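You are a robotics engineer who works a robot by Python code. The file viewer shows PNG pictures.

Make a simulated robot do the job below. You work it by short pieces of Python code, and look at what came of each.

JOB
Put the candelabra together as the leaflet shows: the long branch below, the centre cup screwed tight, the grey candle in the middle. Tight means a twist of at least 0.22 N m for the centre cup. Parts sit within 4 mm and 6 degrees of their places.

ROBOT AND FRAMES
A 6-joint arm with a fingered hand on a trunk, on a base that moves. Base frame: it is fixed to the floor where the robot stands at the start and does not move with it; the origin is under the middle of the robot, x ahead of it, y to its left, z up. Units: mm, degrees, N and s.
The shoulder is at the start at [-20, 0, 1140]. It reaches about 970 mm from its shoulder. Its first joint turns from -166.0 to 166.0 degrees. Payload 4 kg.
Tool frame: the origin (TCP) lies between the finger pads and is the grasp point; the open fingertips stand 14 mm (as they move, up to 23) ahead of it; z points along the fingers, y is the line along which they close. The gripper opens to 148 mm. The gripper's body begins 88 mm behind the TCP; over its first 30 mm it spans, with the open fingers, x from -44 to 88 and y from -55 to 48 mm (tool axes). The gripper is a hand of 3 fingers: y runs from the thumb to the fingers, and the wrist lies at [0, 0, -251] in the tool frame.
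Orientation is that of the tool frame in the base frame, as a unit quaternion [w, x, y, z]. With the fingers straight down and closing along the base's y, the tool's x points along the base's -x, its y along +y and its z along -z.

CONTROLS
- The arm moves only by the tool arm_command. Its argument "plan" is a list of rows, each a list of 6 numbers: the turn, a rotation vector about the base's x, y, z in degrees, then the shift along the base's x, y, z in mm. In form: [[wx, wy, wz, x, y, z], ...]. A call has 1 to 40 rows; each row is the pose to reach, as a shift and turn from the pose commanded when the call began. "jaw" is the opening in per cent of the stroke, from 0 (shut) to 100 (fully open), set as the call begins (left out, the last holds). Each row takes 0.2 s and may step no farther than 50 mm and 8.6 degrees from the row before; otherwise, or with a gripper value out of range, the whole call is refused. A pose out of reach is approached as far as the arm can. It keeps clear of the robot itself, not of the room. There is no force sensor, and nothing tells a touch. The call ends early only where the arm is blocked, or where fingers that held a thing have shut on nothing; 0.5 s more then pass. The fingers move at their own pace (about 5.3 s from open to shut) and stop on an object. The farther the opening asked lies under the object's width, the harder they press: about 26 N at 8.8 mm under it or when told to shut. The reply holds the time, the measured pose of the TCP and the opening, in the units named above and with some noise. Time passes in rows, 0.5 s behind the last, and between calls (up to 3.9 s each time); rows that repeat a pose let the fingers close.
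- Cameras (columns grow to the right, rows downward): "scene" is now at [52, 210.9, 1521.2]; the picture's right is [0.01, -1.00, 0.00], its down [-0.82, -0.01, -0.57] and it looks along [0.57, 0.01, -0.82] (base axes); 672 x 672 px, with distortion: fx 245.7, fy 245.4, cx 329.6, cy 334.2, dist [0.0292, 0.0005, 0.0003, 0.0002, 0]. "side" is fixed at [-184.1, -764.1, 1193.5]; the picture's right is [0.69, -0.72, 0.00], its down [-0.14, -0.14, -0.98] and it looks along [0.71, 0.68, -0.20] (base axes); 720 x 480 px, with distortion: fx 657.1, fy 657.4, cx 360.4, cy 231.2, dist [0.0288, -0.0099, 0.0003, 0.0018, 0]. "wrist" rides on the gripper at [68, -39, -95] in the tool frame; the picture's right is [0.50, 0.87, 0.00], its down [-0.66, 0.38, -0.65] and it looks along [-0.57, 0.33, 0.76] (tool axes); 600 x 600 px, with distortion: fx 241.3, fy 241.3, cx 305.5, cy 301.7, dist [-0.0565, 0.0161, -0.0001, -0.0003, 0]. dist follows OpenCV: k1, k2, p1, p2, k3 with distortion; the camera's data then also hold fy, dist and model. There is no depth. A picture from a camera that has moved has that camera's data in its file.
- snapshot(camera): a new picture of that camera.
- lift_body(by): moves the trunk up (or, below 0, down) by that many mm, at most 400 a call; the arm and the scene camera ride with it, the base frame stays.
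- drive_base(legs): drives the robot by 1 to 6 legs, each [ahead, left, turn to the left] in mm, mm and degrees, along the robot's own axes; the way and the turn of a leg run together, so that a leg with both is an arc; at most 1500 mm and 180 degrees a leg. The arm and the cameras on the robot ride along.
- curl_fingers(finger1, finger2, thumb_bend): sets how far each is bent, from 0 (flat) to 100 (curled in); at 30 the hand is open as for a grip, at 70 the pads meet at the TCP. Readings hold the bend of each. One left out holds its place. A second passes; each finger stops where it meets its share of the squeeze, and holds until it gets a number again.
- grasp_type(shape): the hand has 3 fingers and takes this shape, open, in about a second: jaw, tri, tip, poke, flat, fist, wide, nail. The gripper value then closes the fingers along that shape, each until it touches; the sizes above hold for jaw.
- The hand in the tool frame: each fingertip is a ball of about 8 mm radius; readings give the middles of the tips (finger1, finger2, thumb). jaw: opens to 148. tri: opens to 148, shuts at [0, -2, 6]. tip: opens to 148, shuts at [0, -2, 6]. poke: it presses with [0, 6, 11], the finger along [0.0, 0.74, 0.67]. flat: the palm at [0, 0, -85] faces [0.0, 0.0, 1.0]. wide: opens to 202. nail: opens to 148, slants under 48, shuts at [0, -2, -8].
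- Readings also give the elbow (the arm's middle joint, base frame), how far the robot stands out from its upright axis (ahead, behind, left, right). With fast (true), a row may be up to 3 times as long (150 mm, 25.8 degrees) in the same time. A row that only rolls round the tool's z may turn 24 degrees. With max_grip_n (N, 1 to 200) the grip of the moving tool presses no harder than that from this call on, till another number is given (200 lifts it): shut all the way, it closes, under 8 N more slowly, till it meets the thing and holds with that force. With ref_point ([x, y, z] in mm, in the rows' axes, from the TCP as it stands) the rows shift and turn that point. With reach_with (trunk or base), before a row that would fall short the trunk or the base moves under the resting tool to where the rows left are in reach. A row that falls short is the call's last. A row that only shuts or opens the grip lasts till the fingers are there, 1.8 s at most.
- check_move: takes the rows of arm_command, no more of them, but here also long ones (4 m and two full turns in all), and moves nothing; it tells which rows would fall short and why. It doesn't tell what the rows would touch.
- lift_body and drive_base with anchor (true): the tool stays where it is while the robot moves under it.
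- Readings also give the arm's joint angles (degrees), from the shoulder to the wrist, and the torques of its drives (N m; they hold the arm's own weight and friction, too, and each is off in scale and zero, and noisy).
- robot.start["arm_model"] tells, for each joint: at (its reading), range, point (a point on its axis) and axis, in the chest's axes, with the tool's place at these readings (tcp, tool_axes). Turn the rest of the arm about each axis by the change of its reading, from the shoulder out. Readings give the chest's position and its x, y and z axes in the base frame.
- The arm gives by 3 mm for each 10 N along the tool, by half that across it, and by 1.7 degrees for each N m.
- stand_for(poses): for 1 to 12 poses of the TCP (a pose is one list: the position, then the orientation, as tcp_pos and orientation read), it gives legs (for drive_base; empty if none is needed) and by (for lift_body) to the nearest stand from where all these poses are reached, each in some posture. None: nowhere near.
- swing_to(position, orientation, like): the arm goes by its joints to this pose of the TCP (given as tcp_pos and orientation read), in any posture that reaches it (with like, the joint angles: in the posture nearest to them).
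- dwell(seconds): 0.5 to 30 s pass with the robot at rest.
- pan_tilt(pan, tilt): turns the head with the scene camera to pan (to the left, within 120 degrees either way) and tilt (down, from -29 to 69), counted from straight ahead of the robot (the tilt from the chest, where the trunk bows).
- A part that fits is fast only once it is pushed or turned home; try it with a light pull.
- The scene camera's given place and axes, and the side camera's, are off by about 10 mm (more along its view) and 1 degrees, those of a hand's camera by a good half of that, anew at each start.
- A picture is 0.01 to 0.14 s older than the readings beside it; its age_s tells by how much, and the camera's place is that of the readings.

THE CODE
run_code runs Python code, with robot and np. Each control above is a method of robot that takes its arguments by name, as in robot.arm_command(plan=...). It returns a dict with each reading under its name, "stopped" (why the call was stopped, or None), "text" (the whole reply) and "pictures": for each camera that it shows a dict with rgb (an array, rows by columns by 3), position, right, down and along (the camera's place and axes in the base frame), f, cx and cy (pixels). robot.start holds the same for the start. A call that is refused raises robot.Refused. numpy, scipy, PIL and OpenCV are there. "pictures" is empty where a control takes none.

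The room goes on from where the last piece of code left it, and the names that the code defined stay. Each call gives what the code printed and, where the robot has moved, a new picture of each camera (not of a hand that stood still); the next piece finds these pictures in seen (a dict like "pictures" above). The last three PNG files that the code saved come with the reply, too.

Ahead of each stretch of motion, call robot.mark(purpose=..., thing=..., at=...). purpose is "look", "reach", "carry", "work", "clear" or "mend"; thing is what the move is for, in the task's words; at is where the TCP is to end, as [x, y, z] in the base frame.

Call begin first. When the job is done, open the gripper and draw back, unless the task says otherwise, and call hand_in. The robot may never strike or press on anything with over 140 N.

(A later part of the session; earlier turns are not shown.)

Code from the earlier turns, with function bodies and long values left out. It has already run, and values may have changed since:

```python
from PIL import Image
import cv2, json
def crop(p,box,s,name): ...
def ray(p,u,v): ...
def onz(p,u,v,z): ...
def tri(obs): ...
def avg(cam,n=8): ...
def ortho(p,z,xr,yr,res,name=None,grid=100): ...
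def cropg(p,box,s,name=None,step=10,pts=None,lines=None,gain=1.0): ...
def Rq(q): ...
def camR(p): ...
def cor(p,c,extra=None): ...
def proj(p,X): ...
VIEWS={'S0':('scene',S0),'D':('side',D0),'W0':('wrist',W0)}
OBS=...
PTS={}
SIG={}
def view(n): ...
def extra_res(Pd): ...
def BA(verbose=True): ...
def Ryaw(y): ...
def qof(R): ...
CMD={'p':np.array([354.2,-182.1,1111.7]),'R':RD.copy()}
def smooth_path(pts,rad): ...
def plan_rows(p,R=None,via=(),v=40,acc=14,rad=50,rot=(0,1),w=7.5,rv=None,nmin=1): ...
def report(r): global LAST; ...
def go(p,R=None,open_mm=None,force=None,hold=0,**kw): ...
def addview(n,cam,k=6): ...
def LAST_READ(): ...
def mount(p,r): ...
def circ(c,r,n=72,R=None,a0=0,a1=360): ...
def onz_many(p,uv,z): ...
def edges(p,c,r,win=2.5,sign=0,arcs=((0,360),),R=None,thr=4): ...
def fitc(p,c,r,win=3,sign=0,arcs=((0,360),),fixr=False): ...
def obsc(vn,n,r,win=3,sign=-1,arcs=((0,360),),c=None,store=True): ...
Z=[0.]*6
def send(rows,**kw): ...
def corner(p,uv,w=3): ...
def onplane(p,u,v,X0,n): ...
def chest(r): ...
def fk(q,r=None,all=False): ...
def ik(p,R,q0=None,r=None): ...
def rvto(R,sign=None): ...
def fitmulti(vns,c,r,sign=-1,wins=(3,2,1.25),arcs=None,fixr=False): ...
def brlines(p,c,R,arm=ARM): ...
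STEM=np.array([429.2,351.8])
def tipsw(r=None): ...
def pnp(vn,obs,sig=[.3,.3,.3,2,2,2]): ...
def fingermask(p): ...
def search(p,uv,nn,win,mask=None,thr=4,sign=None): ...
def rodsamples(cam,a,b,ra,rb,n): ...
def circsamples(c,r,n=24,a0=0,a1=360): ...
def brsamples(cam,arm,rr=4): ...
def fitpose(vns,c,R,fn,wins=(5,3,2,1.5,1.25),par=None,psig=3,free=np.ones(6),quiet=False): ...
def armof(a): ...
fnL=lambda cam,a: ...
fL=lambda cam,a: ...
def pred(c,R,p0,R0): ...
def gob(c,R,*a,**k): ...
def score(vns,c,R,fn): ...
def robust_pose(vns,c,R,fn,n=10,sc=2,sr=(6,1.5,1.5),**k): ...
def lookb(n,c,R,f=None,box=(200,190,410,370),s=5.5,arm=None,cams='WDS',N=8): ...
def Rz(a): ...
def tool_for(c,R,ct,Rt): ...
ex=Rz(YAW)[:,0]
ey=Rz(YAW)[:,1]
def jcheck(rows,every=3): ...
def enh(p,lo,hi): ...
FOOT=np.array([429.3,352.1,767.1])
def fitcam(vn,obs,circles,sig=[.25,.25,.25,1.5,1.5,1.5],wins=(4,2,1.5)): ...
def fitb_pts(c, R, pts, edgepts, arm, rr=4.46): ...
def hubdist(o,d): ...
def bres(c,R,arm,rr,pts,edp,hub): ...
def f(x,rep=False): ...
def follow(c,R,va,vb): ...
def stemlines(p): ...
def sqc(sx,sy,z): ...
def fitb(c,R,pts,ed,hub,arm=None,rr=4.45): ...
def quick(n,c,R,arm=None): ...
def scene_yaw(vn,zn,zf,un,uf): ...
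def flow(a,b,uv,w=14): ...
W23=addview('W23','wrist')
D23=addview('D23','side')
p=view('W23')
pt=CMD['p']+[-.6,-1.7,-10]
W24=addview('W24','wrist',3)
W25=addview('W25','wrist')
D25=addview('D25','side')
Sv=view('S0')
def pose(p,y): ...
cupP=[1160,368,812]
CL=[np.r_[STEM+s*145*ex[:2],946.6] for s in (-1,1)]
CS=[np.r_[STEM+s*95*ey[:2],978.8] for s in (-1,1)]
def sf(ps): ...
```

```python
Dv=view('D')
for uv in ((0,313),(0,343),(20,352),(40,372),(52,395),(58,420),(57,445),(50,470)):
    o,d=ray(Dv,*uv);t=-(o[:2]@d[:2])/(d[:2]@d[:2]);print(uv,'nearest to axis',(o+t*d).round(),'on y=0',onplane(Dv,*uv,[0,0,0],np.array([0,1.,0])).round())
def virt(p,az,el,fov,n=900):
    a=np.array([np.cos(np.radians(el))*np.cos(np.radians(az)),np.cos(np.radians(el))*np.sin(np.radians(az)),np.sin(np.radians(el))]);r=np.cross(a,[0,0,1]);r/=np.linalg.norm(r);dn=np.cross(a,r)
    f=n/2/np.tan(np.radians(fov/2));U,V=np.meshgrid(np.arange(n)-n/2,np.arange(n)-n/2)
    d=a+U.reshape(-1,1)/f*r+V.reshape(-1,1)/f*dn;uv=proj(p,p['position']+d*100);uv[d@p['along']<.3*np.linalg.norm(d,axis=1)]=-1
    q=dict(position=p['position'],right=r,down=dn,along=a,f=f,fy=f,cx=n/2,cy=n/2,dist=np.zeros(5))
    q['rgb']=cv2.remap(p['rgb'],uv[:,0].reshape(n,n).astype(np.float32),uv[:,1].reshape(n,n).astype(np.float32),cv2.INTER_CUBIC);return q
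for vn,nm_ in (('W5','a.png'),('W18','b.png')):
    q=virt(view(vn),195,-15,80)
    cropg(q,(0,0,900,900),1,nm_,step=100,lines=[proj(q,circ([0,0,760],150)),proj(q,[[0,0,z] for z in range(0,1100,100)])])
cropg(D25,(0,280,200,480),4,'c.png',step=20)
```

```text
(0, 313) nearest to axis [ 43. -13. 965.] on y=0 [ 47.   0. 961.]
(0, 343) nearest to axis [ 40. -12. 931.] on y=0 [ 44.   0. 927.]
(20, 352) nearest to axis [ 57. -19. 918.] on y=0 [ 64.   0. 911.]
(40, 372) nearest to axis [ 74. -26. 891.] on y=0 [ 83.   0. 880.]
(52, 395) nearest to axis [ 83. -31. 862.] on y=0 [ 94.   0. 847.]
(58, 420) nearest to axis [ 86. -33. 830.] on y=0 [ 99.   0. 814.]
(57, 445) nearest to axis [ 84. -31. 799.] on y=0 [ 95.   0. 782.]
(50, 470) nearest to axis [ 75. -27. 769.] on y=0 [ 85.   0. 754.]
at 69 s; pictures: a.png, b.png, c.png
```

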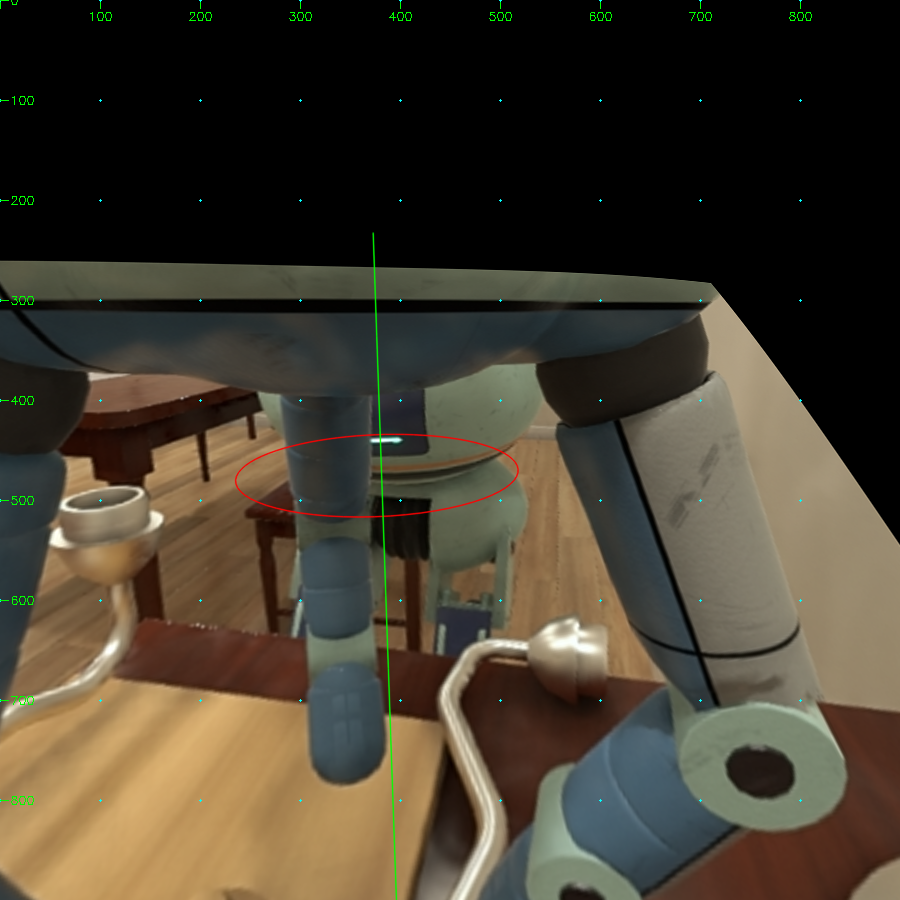

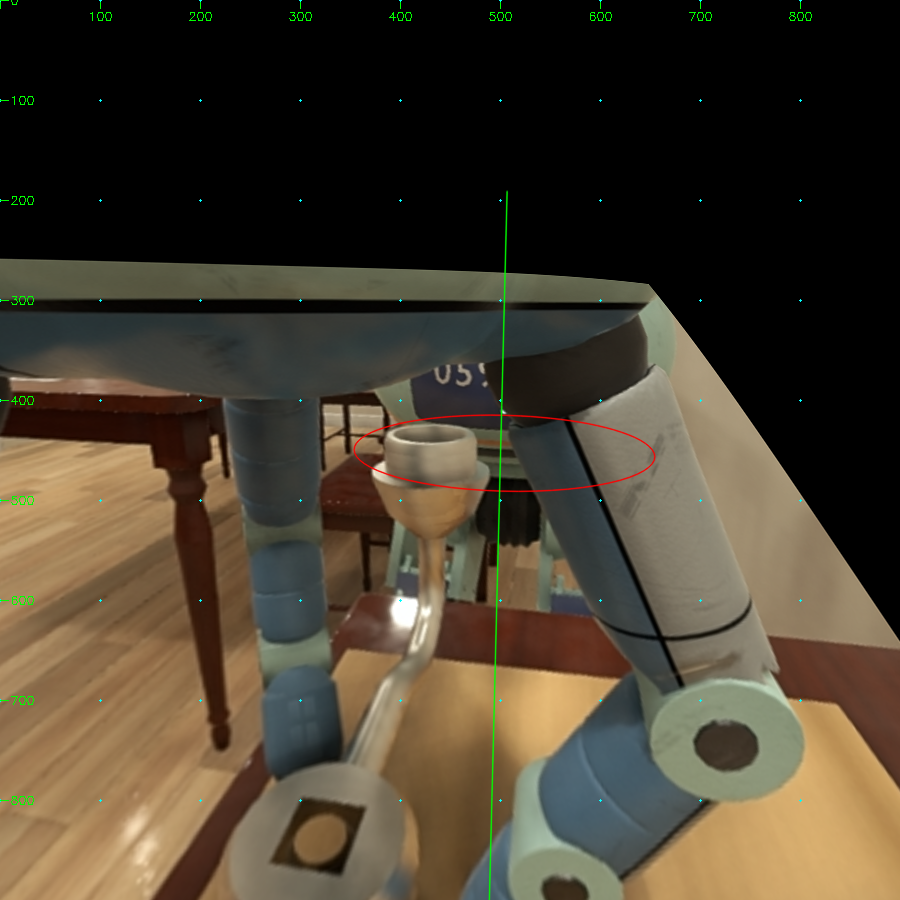

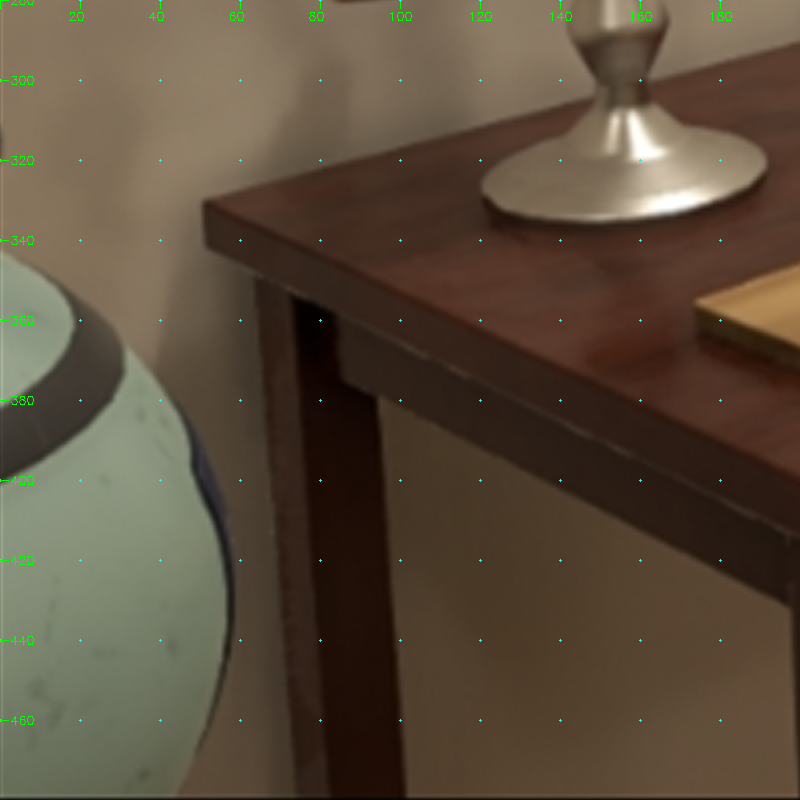

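```python
def chk(p,y,stand):
    pl=Rz(-stand[2])@(np.array(p,float)-[stand[0],stand[1],0])+[2.5,.7,0]
    rv=rvto(Ryaw(y-stand[2]));t=robot.check_move(plan=[[*map(float,rv),*map(float,pl-CMD['p'])]])['text'];print(np.round(p),np.hypot(pl[0]+19,pl[1]).round(),t.split('fingertips')[0].strip())
stand=(690,-110,88)
for p_ in ([1160,368,812],[1190,375,812],[1160,368,1000],PTS['r4'],CL[0]+[0,0,190],CS[1]+[0,0,190],[*STEM,1220],[1192,105,940],PTS['r1'],PTS['r2'],[968,110,930]):chk(p_,30,stand)
robot.mark(purpose='clear',thing='short branch',at=[380,190,1100])
r=go([380,190,1100],Ryaw(-70),via=[CMD['p']+[0,0,150]],rad=80,v=40,acc=10,rot=(.3,1))
```

```text
[1160  368  812] 686.0 every row is in reach
[1190  375  812] 712.0 every row is in reach
[1160  368 1000] 686.0 every row is in reach
[877. 449. 772.] 610.0 every row is in reach
[ 285.  339. 1137.] 621.0 every row is in reach
[ 421.  446. 1169.] 637.0 every row is in reach
[ 429.  352. 1220.] 549.0 every row is in reach
[1192  105  940] 555.0 every row is in reach
[675.  79. 772.] 211.0 would fall short: row 1 (row 1: the arm can't take that pose from this posture; short by 128.0 mm and 8.0 degrees; no clear posture reaches the last pose from here; it does with the base -71.0 mm ahead and 71.0 to the left; it does with the tool turned by [-8.0, 13.0, 0.0] degrees about the base axes; with reach_with the robot looks for a place from which the rows are in reach)
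[836. 113. 772.] 285.0 every row is in reach
[968 110 930] 368.0 every row is in reach
t 71.7 stop None tcp [ 381.5  188.5 1102.2] err [ 1.5 -1.5  2.2] rot err [ 0.25 -0.04 -0.05] grip 52.1
   tips [[29.0, 17.1, 6.5], [-28.9, 16.7, 6.2], [0.0, -34.0, 5.6]] q [-26.7   7.6   0.  106.9  -3.3  59.3   8.3] tau [ -2.16  -7.65  -0.03 -10.49   0.07   0.11   0.09]
at 72 s; pictures: scene, wrist, side
```

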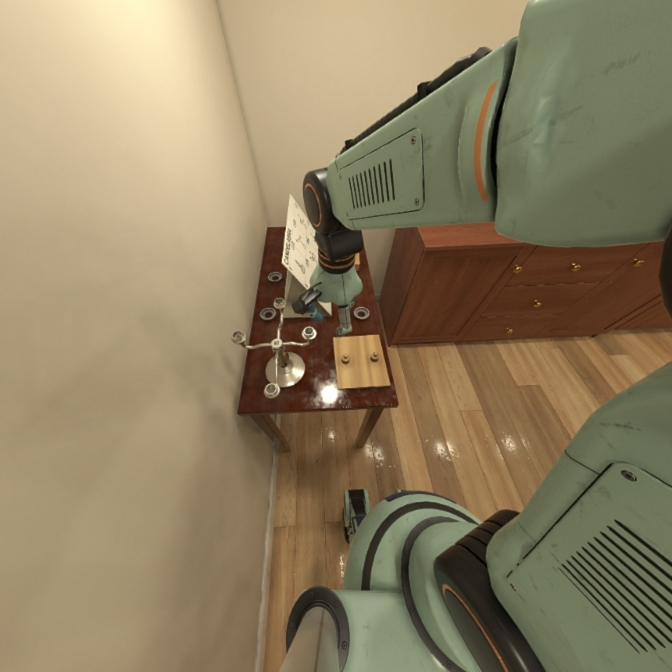

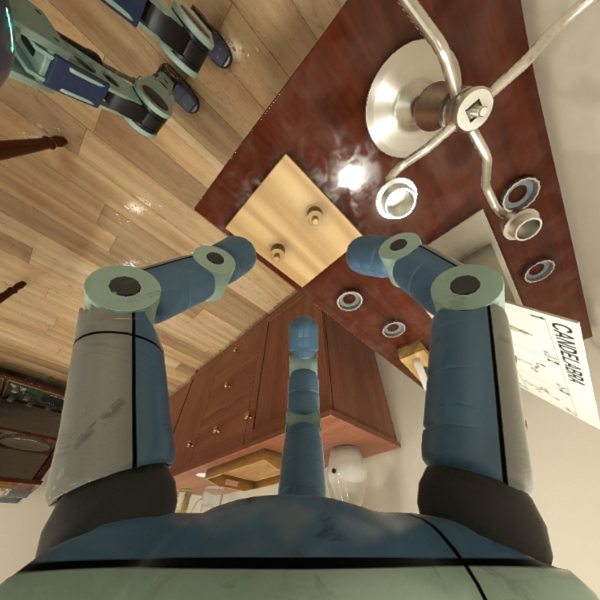

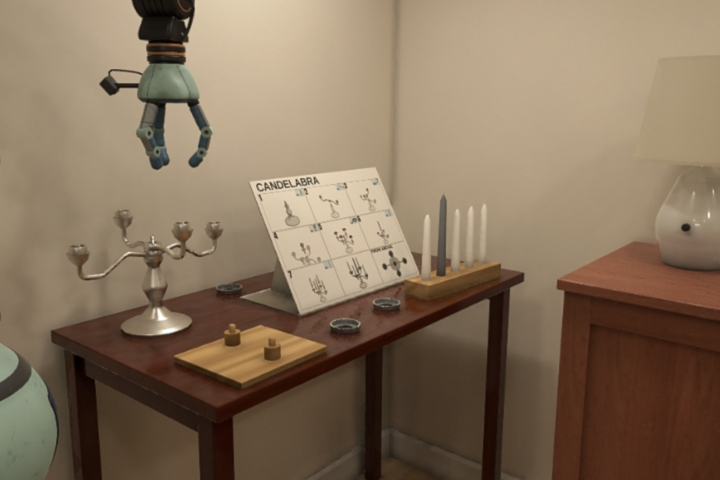

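```python
W26=addview('W26','wrist');D26=addview('D26','side');S26=addview('S26','scene')
def legs_to(start,wps):
    out=[];cur=np.array(start,float)
    for w in wps:
        d=(Rz(-cur[2])@[w[0]-cur[0],w[1]-cur[1],0])[:2];th=np.radians(w[2]-cur[2])
        V=np.eye(2) if abs(th)<1e-6 else np.array([[np.sin(th),np.cos(th)-1],[1-np.cos(th),np.sin(th)]])/th
        out.append([*map(float,np.linalg.solve(V,d)),float(w[2]-cur[2])]);cur=np.array(w,float)
    return out
def resync(r):
    CMD['p']=np.array(r['tcp_pos'],float);CMD['R']=Rq(r['orientation']);report(r)
lg=legs_to(LAST['robot x, y, heading'],[(330,-320,50),(675,-190,88)]);print(lg)
robot.mark(purpose='reach',thing='centre cup',at=[1160,368,812])
r=robot.drive_base(legs=lg);resync(r);print(r['text'])
```

```text
[[166.10778803703425, -443.0717227683895, 49.9], [249.55104111838034, -280.61221834987913, 38.0]]
t 78.9 stop None tcp [ 500.9  196.6 1101.5] err [0. 0. 0.] rot err [0. 0. 0.] grip 52.1
   tips [[29.0, 17.1, 6.5], [-28.9, 16.7, 6.2], [0.0, -34.0, 5.6]] q [-26.8   7.7   0.  106.8  -3.4  59.4   8.5] tau [ -1.4   -8.78  -0.07 -10.29   0.01   0.14   0.01]
time_s: 78.9
tcp_pos: [500.9, 196.6, 1101.5]
orientation: [-0.001, -0.15, 0.989, 0.001]
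grip_width: 52.1
shape: jaw
bend: [56.0, 56.0, 56.0]
fingertips: [[29.0, 17.1, 6.5], [-28.9, 16.7, 6.2], [0.0, -34.0, 5.6]]
joint angles: [-26.8, 7.7, 0.0, 106.8, -3.4, 59.4, 8.5]
joint torques: [-1.4, -8.78, -0.07, -10.29, 0.01, 0.14, 0.01]
elbow: [637.0, -92.8, 1496.1]
trunk travel left (down, up): [-288.0, 29.0]
robot x, y, heading: [668.6, -194.3, 87.4]
stands out: [441.0, 268.0, 335.0, 260.0]
chest position: [669.6, -242.1, 1142.7]
chest axes: [[0.0434, 0.9923, -0.1163], [-0.999, 0.0436, -0.0006], [0.0045, 0.1163, 0.9932]]
head pan, tilt: [0.7, 55.0]
at 79 s; pictures: scene, wrist, side
```

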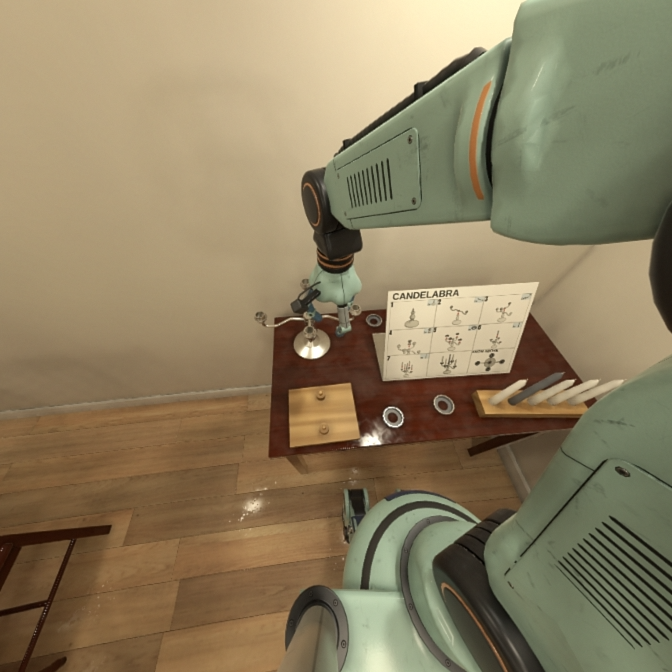

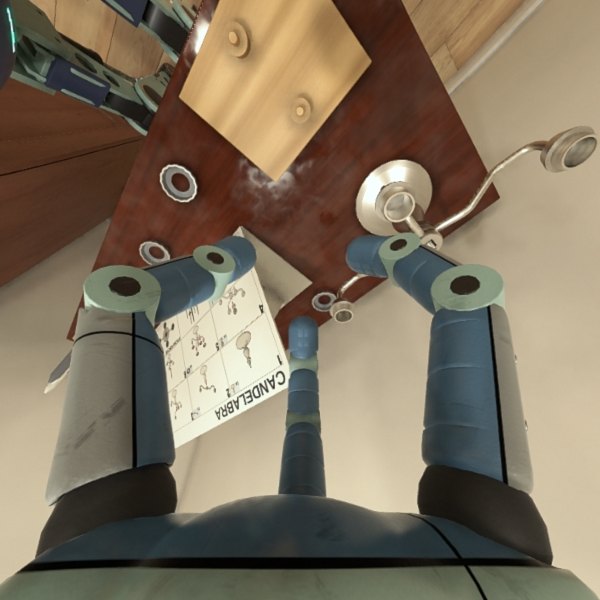

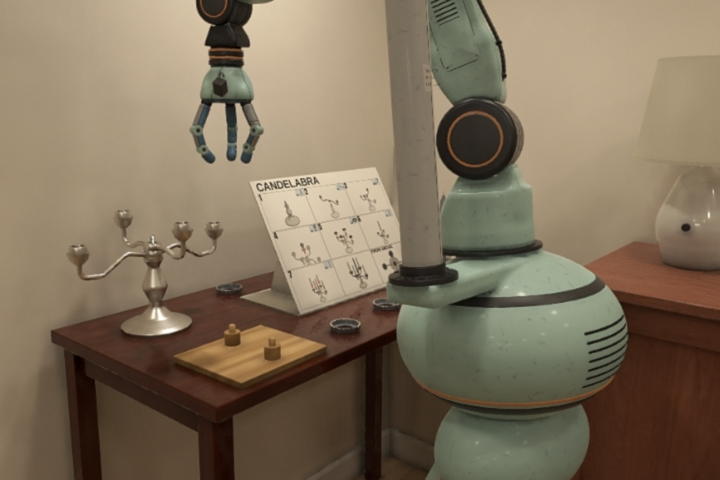

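```python
W27=addview('W27','wrist');D27=addview('D27','side');S27=addview('S27','scene',12)
nm=['bNR','bNL','bFR','bFL','r1','r2','r3','lfoot','lTF','lTN','kNR','kNL','kFR','c0','c1','c2','c3','c4','peg','pin']
cropg(S27,(245,265,635,465),3.5,'a.png',pts=proj(view('S27'),[PTS[n] for n in nm]),step=20)
cropg(W27,(120,0,600,440),2.5,'b.png',pts=proj(view('W27'),[PTS[n] for n in nm]+CL+CS),step=20)
Dv=view('D27');bc=np.array([668.6,-194.3,0])-75*Rz(87.4)[:,0]
for uv in ((397,335),(628,335),(410,378),(432,455),(590,440)):
    o,d=ray(Dv,*uv);t=((bc-o)[:2]@d[:2])/(d[:2]@d[:2]);print(uv,(o+t*d-bc).round(),np.linalg.norm((o+t*d-bc)[:2]).round())
cropg(W27,(150,220,310,450),5,'c.png',step=0);Image.open('c.png').rotate(165,Image.BICUBIC).save('c.png')
```

```text
(397, 335) [-103.  124.  836.] 161.0
(628, 335) [  61. -168.  870.] 178.0
(410, 378) [-86. 109. 764.] 139.0
(432, 455) [-59.  81. 631.] 101.0
(590, 440) [  53. -129.  695.] 139.0
at 79 s; pictures: a.png, b.png, c.png
```

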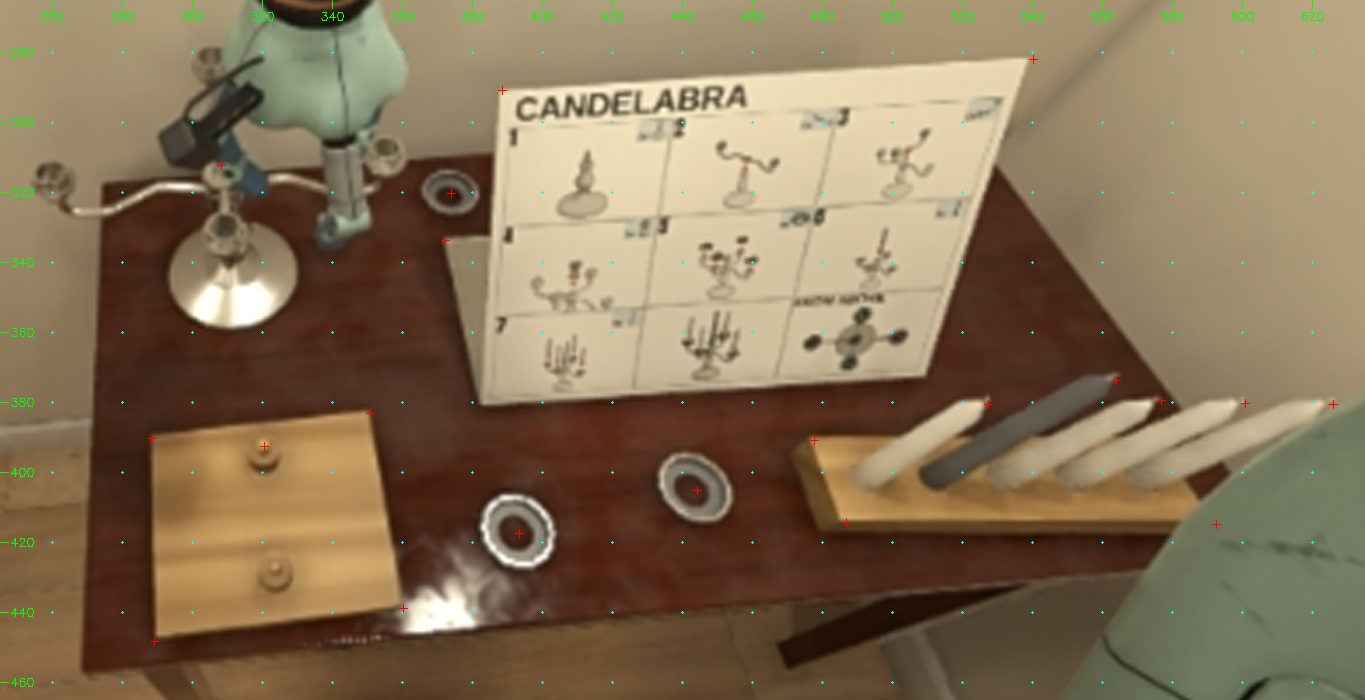

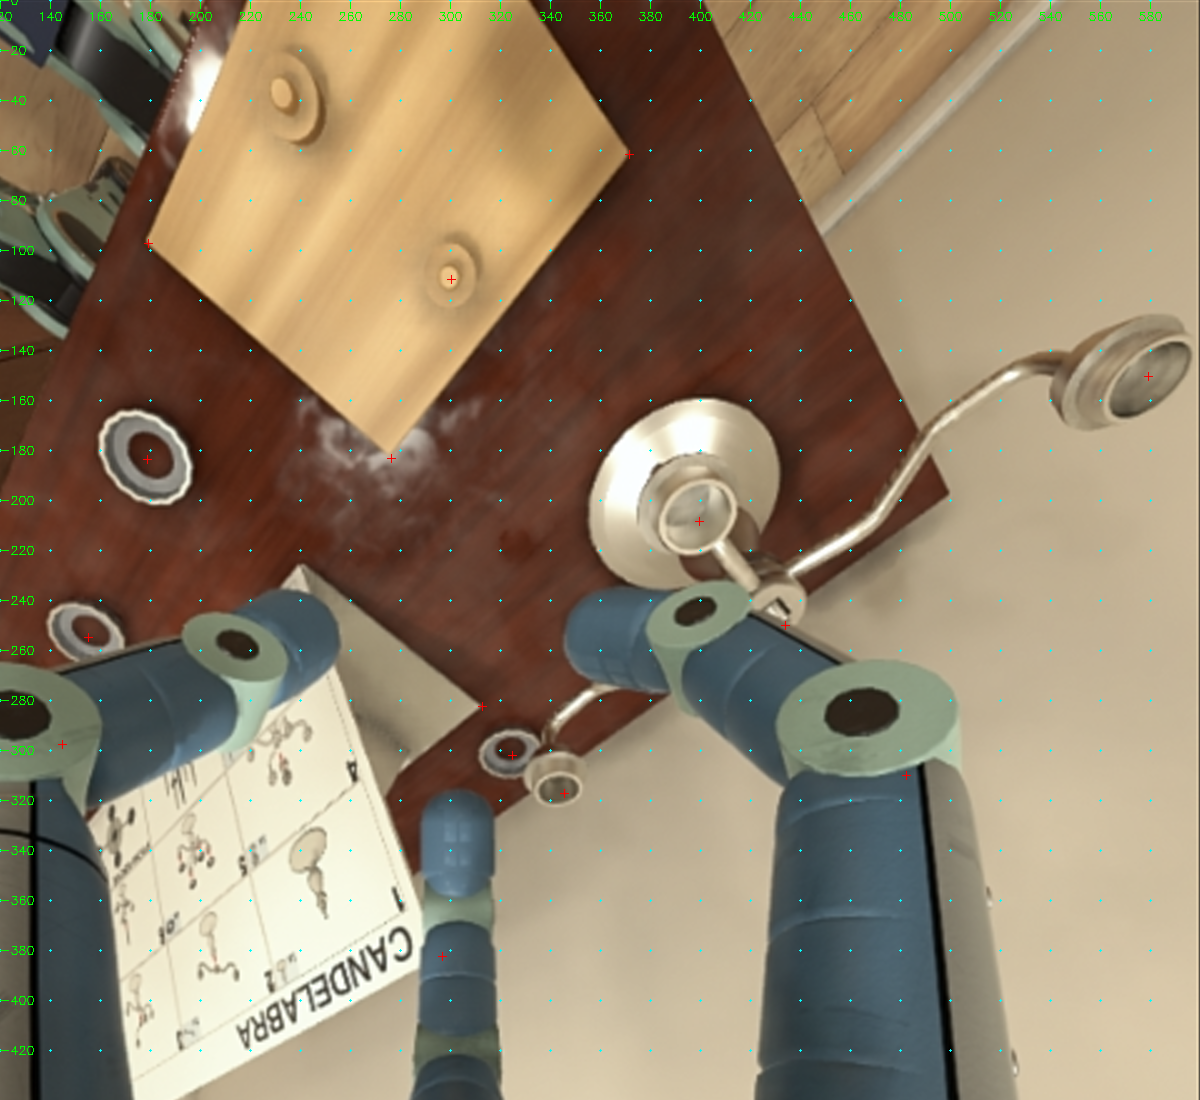

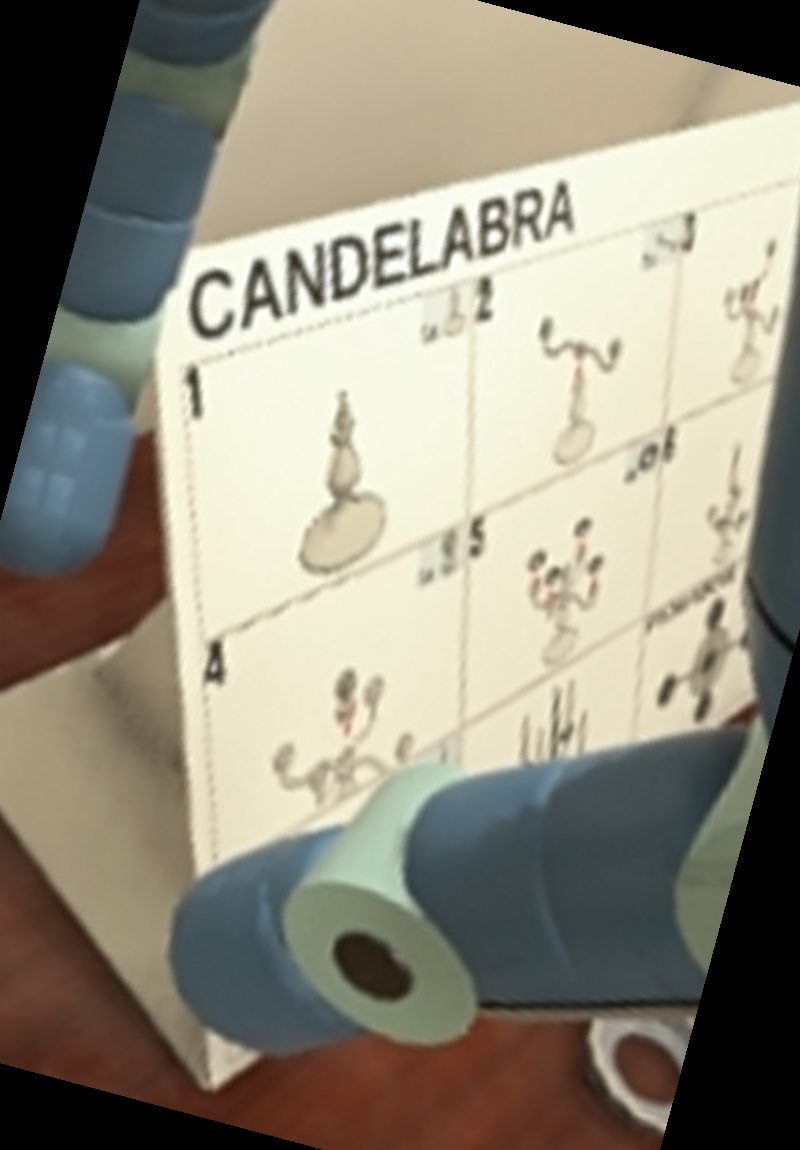

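```python
for n in ('bNL','bFR','lfoot'):OBS[n]['W27']=corner(W27,proj(view('W27'),PTS[n])[0],4)
obsc('W27','peg',4.5,2,0);obsc('W27','r1',30.3,2);
for n in ('bNL','bFR','bFL','bNR','lfoot','lTN','lTF','kNR'):
    u=proj(view('S27'),PTS[n])[0];OBS[n]['S27']=corner(S27,u,3)
obsc('S27','r1',30.3,2);obsc('S27','r2',30.3,2);obsc('S27','r3',30.3,2)
SIG['W27']=[.15,.15,.15,1.5,1.5,.7];SIG['S27']=[.15,.15,.15,1.5,1.5,.7]
cropg(S27,(465,355,635,425),8,'a.png',pts=proj(view('S27'),[PTS[n] for n in nm]))
lg=legs_to(LAST['robot x, y, heading'],[(703,-103,87.4)]);print(lg)
r=robot.drive_base(legs=lg);resync(r);print(r['robot x, y, heading'])
```

```text
W27 peg [460.83 146.95 806.23] r 4.35 err 0.07 n 91
W27 r1 [676.09  78.41 771.73] r 29.92 err 0.23 n 91
S27 r1 [674.49  82.53 771.73] r 30.66 err 0.31 n 91
S27 r2 [834.56 116.26 771.73] r 30.56 err 0.33 n 91
S27 r3 [665.73 449.63 771.74] r 31.28 err 0.35 n 91
[[92.76649981353857, -30.222946784599717, 0.0]]
t 80.4 stop None tcp [ 534.2  288.7 1100.3] err [0. 0. 0.] rot err [0. 0. 0.] grip 52.1
   tips [[29.0, 17.1, 6.5], [-28.9, 16.7, 6.2], [0.0, -34.0, 5.6]] q [-26.8   7.7   0.  106.8  -3.4  59.4   8.5] tau [-0.95 -8.31 -0.03 -9.67  0.28  0.   -0.02]
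[709.1, -99.2, 87.4]
at 80 s; pictures: scene, wrist, side, a.png
```

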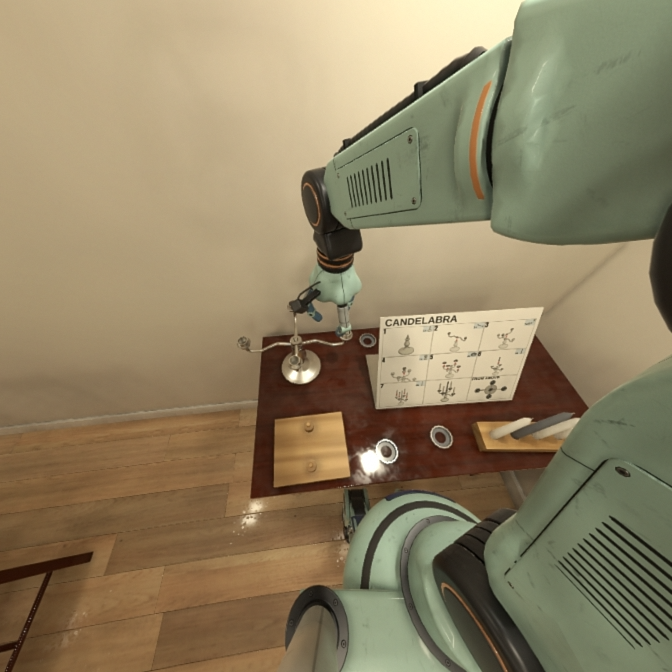

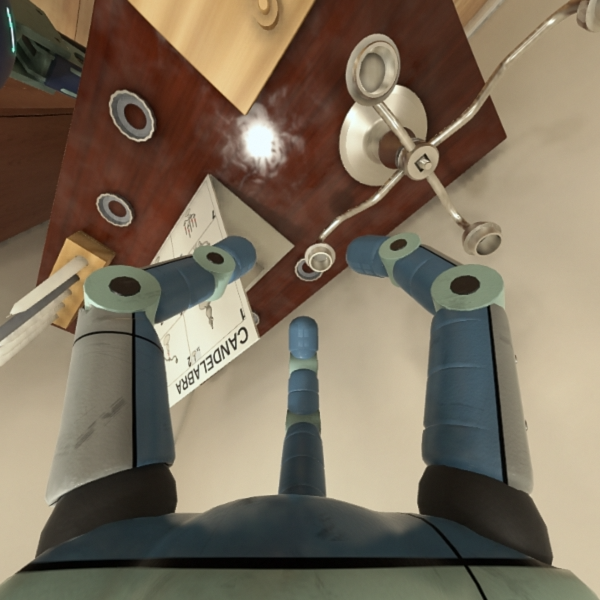

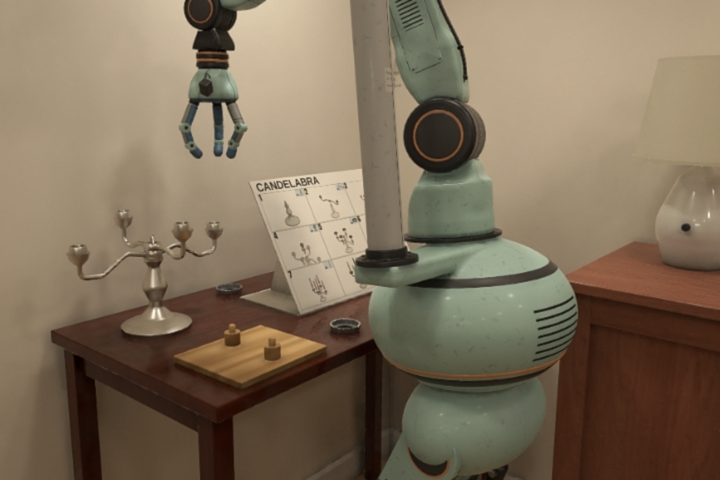

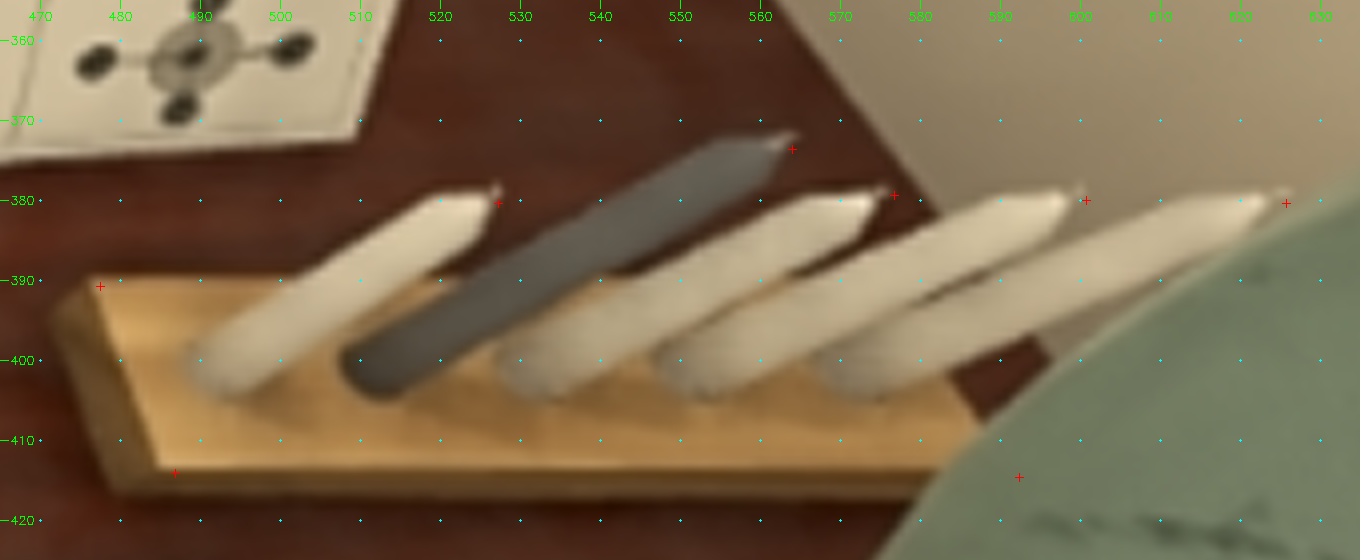

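```python
W28=addview('W28','wrist');S28=addview('S28','scene')
for n,u in {'c0':(526,379.7),'c1':(562.3,373),'c2':(574,379.7),'c3':(598.5,379.7),'c4':(623.3,380),'kNL':(475.8,389.6),'kNR':(484.7,413.6)}.items():OBS[n]['S27']=u
rows=plan_rows([1168,355,900],Ryaw(60),via=[[1168,330,1100]],rad=75,v=46,acc=11,rot=(0,.7))
print(len(rows),robot.check_move(plan=rows)['text']);jcheck(rows,5)
robot.mark(purpose='reach',thing='centre cup',at=[1160,368,812])
r=send(rows,jaw=62/1.48,max_grip_n=12)
W29=addview('W29','wrist');S29=addview('S29','scene')
cropg(W29,(240,170,370,300),8,'a.png')
cropg(W29,(0,0,600,450),2,'b.png',pts=proj(view('W29'),[PTS[n] for n in nm if (PTS[n]-W29['position'])@W29['along']>0]),step=0)
```

```text
22 every row is in reach
fingertips at the last pose, as now bent (base frame): [[1139.0, 338.0, 895.0], [1168.0, 389.0, 895.0], [1198.0, 338.0, 895.0]]
0 [ 541.  289. 1100.] [-26.   7.   0. 107.  -3.  59.   7.] 0.0 elbow [ 674.    1. 1495.] wrist [ 541.  289. 1351.]
5 [ 714.  300. 1100.] [ -2.   4.   0. 111.  -0.  58. -32.] 0.0 elbow [ 709.  -13. 1501.] wrist [ 714.  300. 1351.]
10 [ 938.  315. 1100.] [ 27.  15.   0.  97.   3.  63. -79.] 0.0 elbow [ 773.   36. 1476.] wrist [ 938.  315. 1351.]
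15 [1154.  332. 1076.] [  44.   40.    0.   60.    5.   75. -107.] 0.0 elbow [ 903.   97. 1377.] wrist [1154.  332. 1326.]
20 [1168.  354.  906.] [  42.   55.    0.   60.    5.   60. -107.] 0.0 elbow [ 937.  134. 1295.] wrist [1168.  354. 1157.]
21 [1168.  355.  900.] [  42.   55.    0.   60.    5.   60. -107.] 0.0 elbow [ 938.  136. 1291.] wrist [1168.  355. 1151.]
t 85.2 stop None tcp [1169.8  353.6  901.4] err [ 1.8 -1.4  1.4] rot err [-0. -0.  0.] grip 62.3
   tips [[33.7, 18.8, 5.8], [-33.6, 20.0, 5.9], [0.0, -39.1, 6.9]] q [  42.2   55.4    0.    59.6    5.1   60.2 -107. ] tau [  2.34 -17.37  -0.13  -9.56   0.1    0.02   0.08]
Traceback (most recent call last):
  File "code60", line 10, in <module>
    cropg(W29,(0,0,600,450),2,'b.png',pts=proj(view('W29'),[PTS[n] for n in nm if (PTS[n]-W29['position'])@W29['along']>0]),step=0)
    ~~~~~^^^^^^^^^^^^^^^^^^^^^^^^^^^^^^^^^^^^^^^^^^^^^^^^^^^^^^^^^^^^^^^^^^^^^^^^^^^^^^^^^^^^^^^^^^^^^^^^^^^^^^^^^^^^^^^^^^^^^^^^^^
  File "code4", line 15, in cropg
    for u,v in pts: cv2.drawMarker(im,(int(round((u-x0)*s)),int(round((v-y0)*s))),(255,0,0),cv2.MARKER_CROSS,9,1)
                    ~~~~~~~~~~~~~~^^^^^^^^^^^^^^^^^^^^^^^^^^^^^^^^^^^^^^^^^^^^^^^^^^^^^^^^^^^^^^^^^^^^^^^^^^^^^^^
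cv2.error: OpenCV(4.12.0) :-1: error: (-5:Bad argument) in function 'drawMarker'
> Overload resolution failed:
>  - Can't parse 'position'. Sequence item with index 0 has a wrong type
>  - Can't parse 'position'. Sequence item with index 0 has a wrong type
at 85 s; pictures: scene, wrist, side, a.png
```

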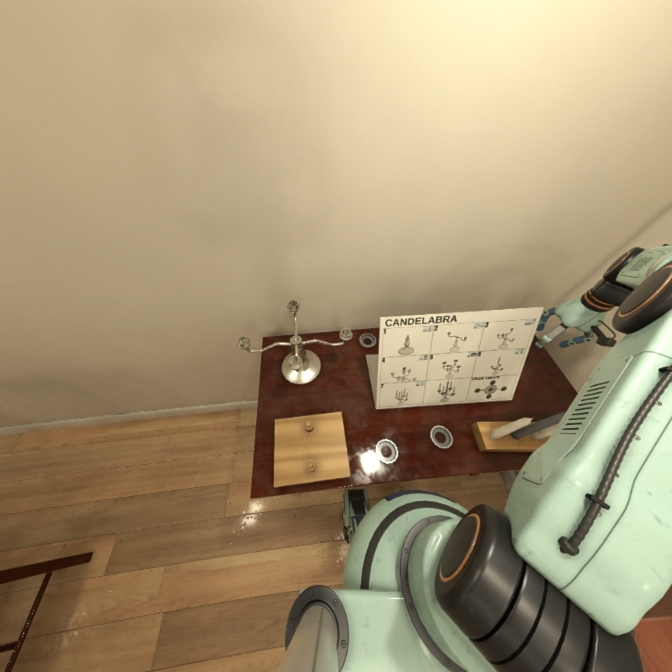

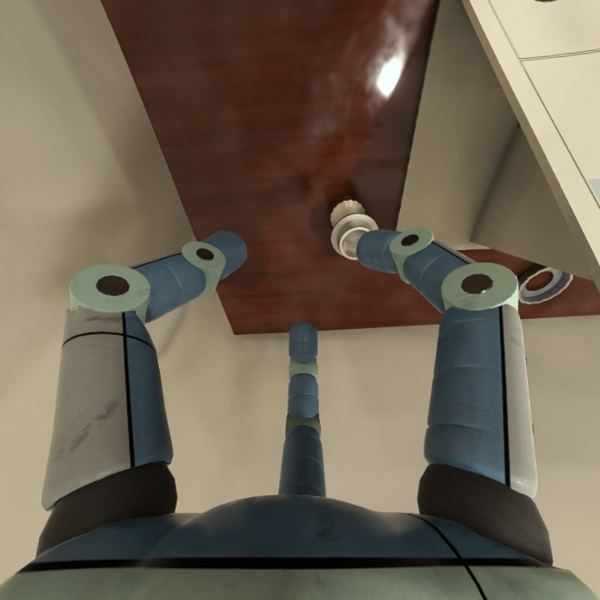

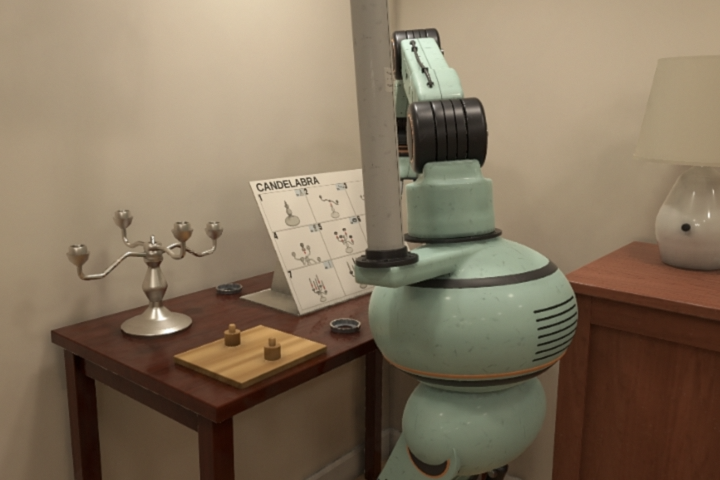

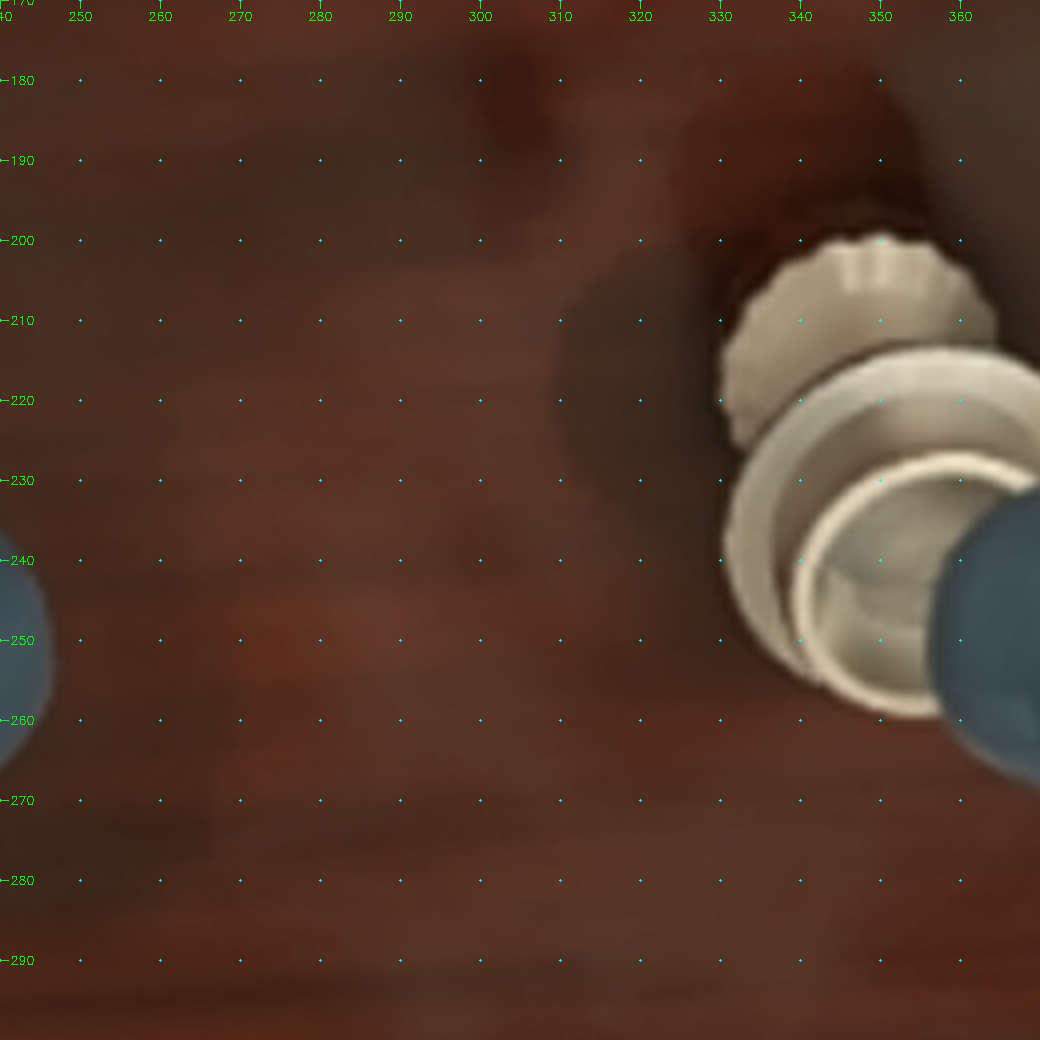

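```python
_cropg=cropg
def cropg(p,box,s,name=None,step=10,pts=None,lines=None,gain=1.0):
    if pts is not None: pts=[u for u in pts if np.abs(u).max()<3000]
    if lines is not None: lines=[np.clip(L,-3000,3000) for L in lines]
    return _cropg(p,box,s,name,step,pts,lines,gain)
p=view('W29')
for z in (810,816,822):
    print(fitc(p,onz(p,357,243,z),13.8,2,-1,((-130,95),))[:3])
c=fitc(p,onz(p,357,243,816),13.8,2,-1,((-130,95),))[0]
OBS['cup']={'W29':tuple(proj(p,c)[0]),'W22':(574.8,383.4)}
OBS['tFL']={'W29':corner(W29,(233.5,334),4),'S0':(266.7,226.8),'W26':corner(W26,(591,336),4)}
OBS['r4']={'S0':(274.6,276.3)};obsc('W22','r4',30.3,3);obsc('W22','r3',30.3,3);obsc('W23','r4',30.3,3);obsc('W23','r3',30.3,3);obsc('W26','r4',30.3,2);obsc('W26','r1',30.3,2);obsc('W26','r2',30.3,2);obsc('W28','r1',30.3,3);obsc('W28','r2',30.3,3)
L=[obsc('W29','r4',30.3,3)]
OBS['pin']['W22']=(303.7,245.6)
for vn,ns in (('W26',['bNL','bNR','bFR']),('W28',['bFL','lfoot']),('W22',['bFR']),('S29',['bNL','bFR','bFL','bNR','lfoot','lTN','lTF'])):
    for n in ns: OBS[n][vn]=corner(VIEWS[vn][1],proj(view(vn),PTS[n])[0],3)
del OBS['bFR']['W22']
for n in ('r1','r2','r3'):obsc('S29',n,30.3,2)
for v in ('W22','W23','W26'):SIG[v]=[.15,.15,.15,.8,.8,.8]
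for v in ('W28','W29','S29'):SIG[v]=[.15,.15,.15,1.2,1.2,.8]
_BA=BA
def BA(verbose=True):
    global VIEWS
    allv=VIEWS;used={v for n in OBS for v in OBS[n]};VIEWS={k:v for k,v in allv.items() if k in used}
    try:_BA(verbose)
    finally:VIEWS=allv
BA(['cup','tFL','r1','r2','r3','r4','lTF','lTN','c0','c1','c2','c3','c4','kNR','kNL','pin'])
p=view('W29');print('leaflet edge',[onplane(p,*u,PTS['lTF'],Rz(2.3)[:,0]).round() for u in ((463,0),(530,140),(598,282))],onz(p,397,229,762))
cropg(W29,(300,150,600,350),4,'a.png',lines=L+[proj(p,circ(PTS['cup']-[0,0,dz],r_)) for dz,r_ in ((0,13.8),(14,19.5),(PTS['cup'][2]-760,16))])
cropg(W23,(540,350,600,430),10,'b.png',gain=1.3)
```

```text
(array([1123.95,  375.36,  810.  ]), np.float64(15.451580881797526), np.float64(0.11166038349677443))
(array([1125.35,  372.19,  816.  ]), np.float64(14.953657054867639), np.float64(0.11000375887739988))
(array([1126.78,  369.03,  822.  ]), np.float64(14.443796369273352), np.float64(0.10471795898929415))
W22 r4 [879.23 449.95 771.7 ] r 30.20 err 0.44 n 91
W22 r3 [666.77 447.05 771.74] r 29.78 err 0.24 n 91
W23 r4 [878.59 450.26 771.7 ] r 30.28 err 0.52 n 85
W23 r3 [666.87 447.36 771.74] r 29.71 err 0.26 n 91
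W26 r4 [875.84 448.44 771.7 ] r 30.14 err 0.48 n 91
W26 r1 [674.54  79.56 771.73] r 30.40 err 0.25 n 91
W26 r2 [834.51 113.   771.73] r 30.75 err 0.45 n 91
W28 r1 [676.09  80.14 771.73] r 29.74 err 0.29 n 91
W28 r2 [837.01 113.55 771.73] r 30.02 err 0.31 n 91
W29 r4 [876.89 450.06 771.7 ] r 30.05 err 0.33 n 63
S29 r1 [675.    82.81 771.73] r 30.44 err 0.26 n 86
S29 r2 [834.62 116.09 771.73] r 30.48 err 0.24 n 91
S29 r3 [665.83 449.83 771.74] r 31.08 err 0.41 n 91
cost 48.96713164437264 277
scene [-0.2  -0.21 -0.04 18.42  3.73  4.81] +- [0.11 0.14 0.12 1.85 1.37 0.97]
side [ -0.12   0.8   -0.31  -1.    -3.5  -10.43] +- [0.07 0.07 0.08 1.15 1.21 1.81]
wrist [-0.45 -0.1   0.3   2.21  1.38  0.37] +- [0.08 0.08 0.08 0.34 0.5  0.54]
S0 [ 0.04 -0.04 -0.01  0.08 -0.02 -0.12]
W0 [ 0.04 -0.03 -0.01  0.11 -0.17  0.31]
W1 [-0.01 -0.01 -0.04 -0.24 -0.2   0.02]
W2 [-0.   -0.01  0.06 -0.51 -0.    0.23]
W4 [ 0.01  0.03 -0.01  0.64  0.4  -0.29]
W5 [ 0.03  0.01 -0.01  0.04 -0.11 -0.03]
W22 [ 0.01 -0.08 -0.03 -0.11 -0.01  0.19]
W23 [-0.03  0.12 -0.03 -0.24 -0.13 -0.32]
W26 [ 0.01 -0.04  0.02 -0.06  0.    0.2 ]
W27 [ 0.06  0.    0.05  0.28  0.83 -0.36]
S27 [-0.07 -0.03 -0.04  0.12 -0.64  0.18]
W28 [ 0.01  0.   -0.06  0.1   0.12 -0.08]
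W29 [-0.04  0.    0.02 -0.1  -0.33 -0.13]
S29 [-0.08 -0.11  0.07  0.06 -0.39  0.21]
r1 [675.7   80.01 771.08] +- [0.7 0.6 0.9] S0(-0.1,-0.2) D(-0.1,0.1) W0(0.1,0.2) W26(0.2,-0.0) W27(0.1,-0.1) S27(0.2,-0.1) W28(-0.1,-0.0) S29(-0.2,0.2)
r2 [836.12 113.29 771.09] +- [1.  0.8 1. ] S0(-0.2,-0.2) D(0.0,-0.1) W1(0.1,0.1) W26(0.1,0.0) S27(0.1,0.0) W28(0.0,-0.2) S29(-0.1,0.2)
r3 [666.99 446.74 771.15] +- [0.9 0.7 0.9] S0(-0.1,-0.2) D(-0.0,0.0) W0(0.0,0.2) W1(0.1,0.0) W4(-0.0,-0.4) W22(0.2,0.2) W23(-0.1,-0.1) S27(0.0,-0.0) S29(0.0,0.2)
lTF [1075.25  365.12 1025.05] +- [2.2 2.  1.2] S0(0.4,-0.0) D(0.1,0.1) W0(0.0,-0.4) S27(0.1,0.5) S29(-0.1,-1.1)
lTN [ 656.03  349.21 1024.95] +- [1.2 1.3 1.1] S0(0.3,0.0) D(-0.3,-0.1) S27(0.0,-0.5) S29(0.2,0.3)
pin [429.07 351.54 940.18] +- [0.5 0.7 0.7] S0(0.1,0.6) D(-0.1,0.2) W1(0.2,0.1) W4(-0.3,0.2) W22(-0.1,-0.1)
kNR [933.92  74.86 795.46] +- [1.8 1.3 1.3] S0(-0.1,0.3) D(-0.4,0.3) W0(-0.3,-0.1) S27(0.4,-0.1)
kNL [935.3  146.22 795.28] +- [1.8 1.1 1.3] S0(0.3,-0.1) D(-0.5,-0.2) W1(-0.0,0.0) S27(0.3,0.2)
c0 [968.24 110.53 947.69] +- [1.8 1.3 1.3] S0(-0.0,0.2) D(0.2,-0.3) S27(-0.1,-0.1)
c1 [1023.29  108.3   986.85] +- [2.2 1.4 1.4] S0(0.1,-0.6) D(-0.1,0.0) W0(0.1,-0.3) S27(-0.0,0.0)
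c2 [1080.76  108.47  947.76] +- [2.3 1.6 1.3] D(0.1,-0.2) W0(0.0,-0.6) S27(0.0,-0.2)
c3 [1136.64  107.24  947.71] +- [2.5 1.6 1.3] D(0.2,-0.3) W0(0.1,-0.2) S27(-0.1,-0.1)
c4 [1192.19  105.62  947.73] +- [2.6 1.6 1.3] S0(0.0,0.0) D(0.3,-0.2) W0(0.1,-0.3) S27(-0.1,-0.1)
cup [1128.03  365.45  827.89] +- [1.3 1.2 1.7] W22(-0.0,0.0) W29(-0.0,0.0)
tFL [1275.89  550.02  757.59] +- [2.2 2.3 2.2] S0(-0.2,-0.1) W26(-0.0,0.1) W29(0.0,-0.1)
r4 [877.21 449.28 771.97] +- [1.5 0.9 1.2] S0(-0.2,-0.2) W22(-0.0,0.0) W23(-0.1,-0.0) W26(0.1,0.0) W29(0.0,-0.1)
leaflet edge [array([1080.,  236.,  792.]), array([1078.,  289.,  885.]), array([1077.,  320.,  939.])] [1073.22  383.15  762.  ]
at 85 s; pictures: a.png, b.png
```

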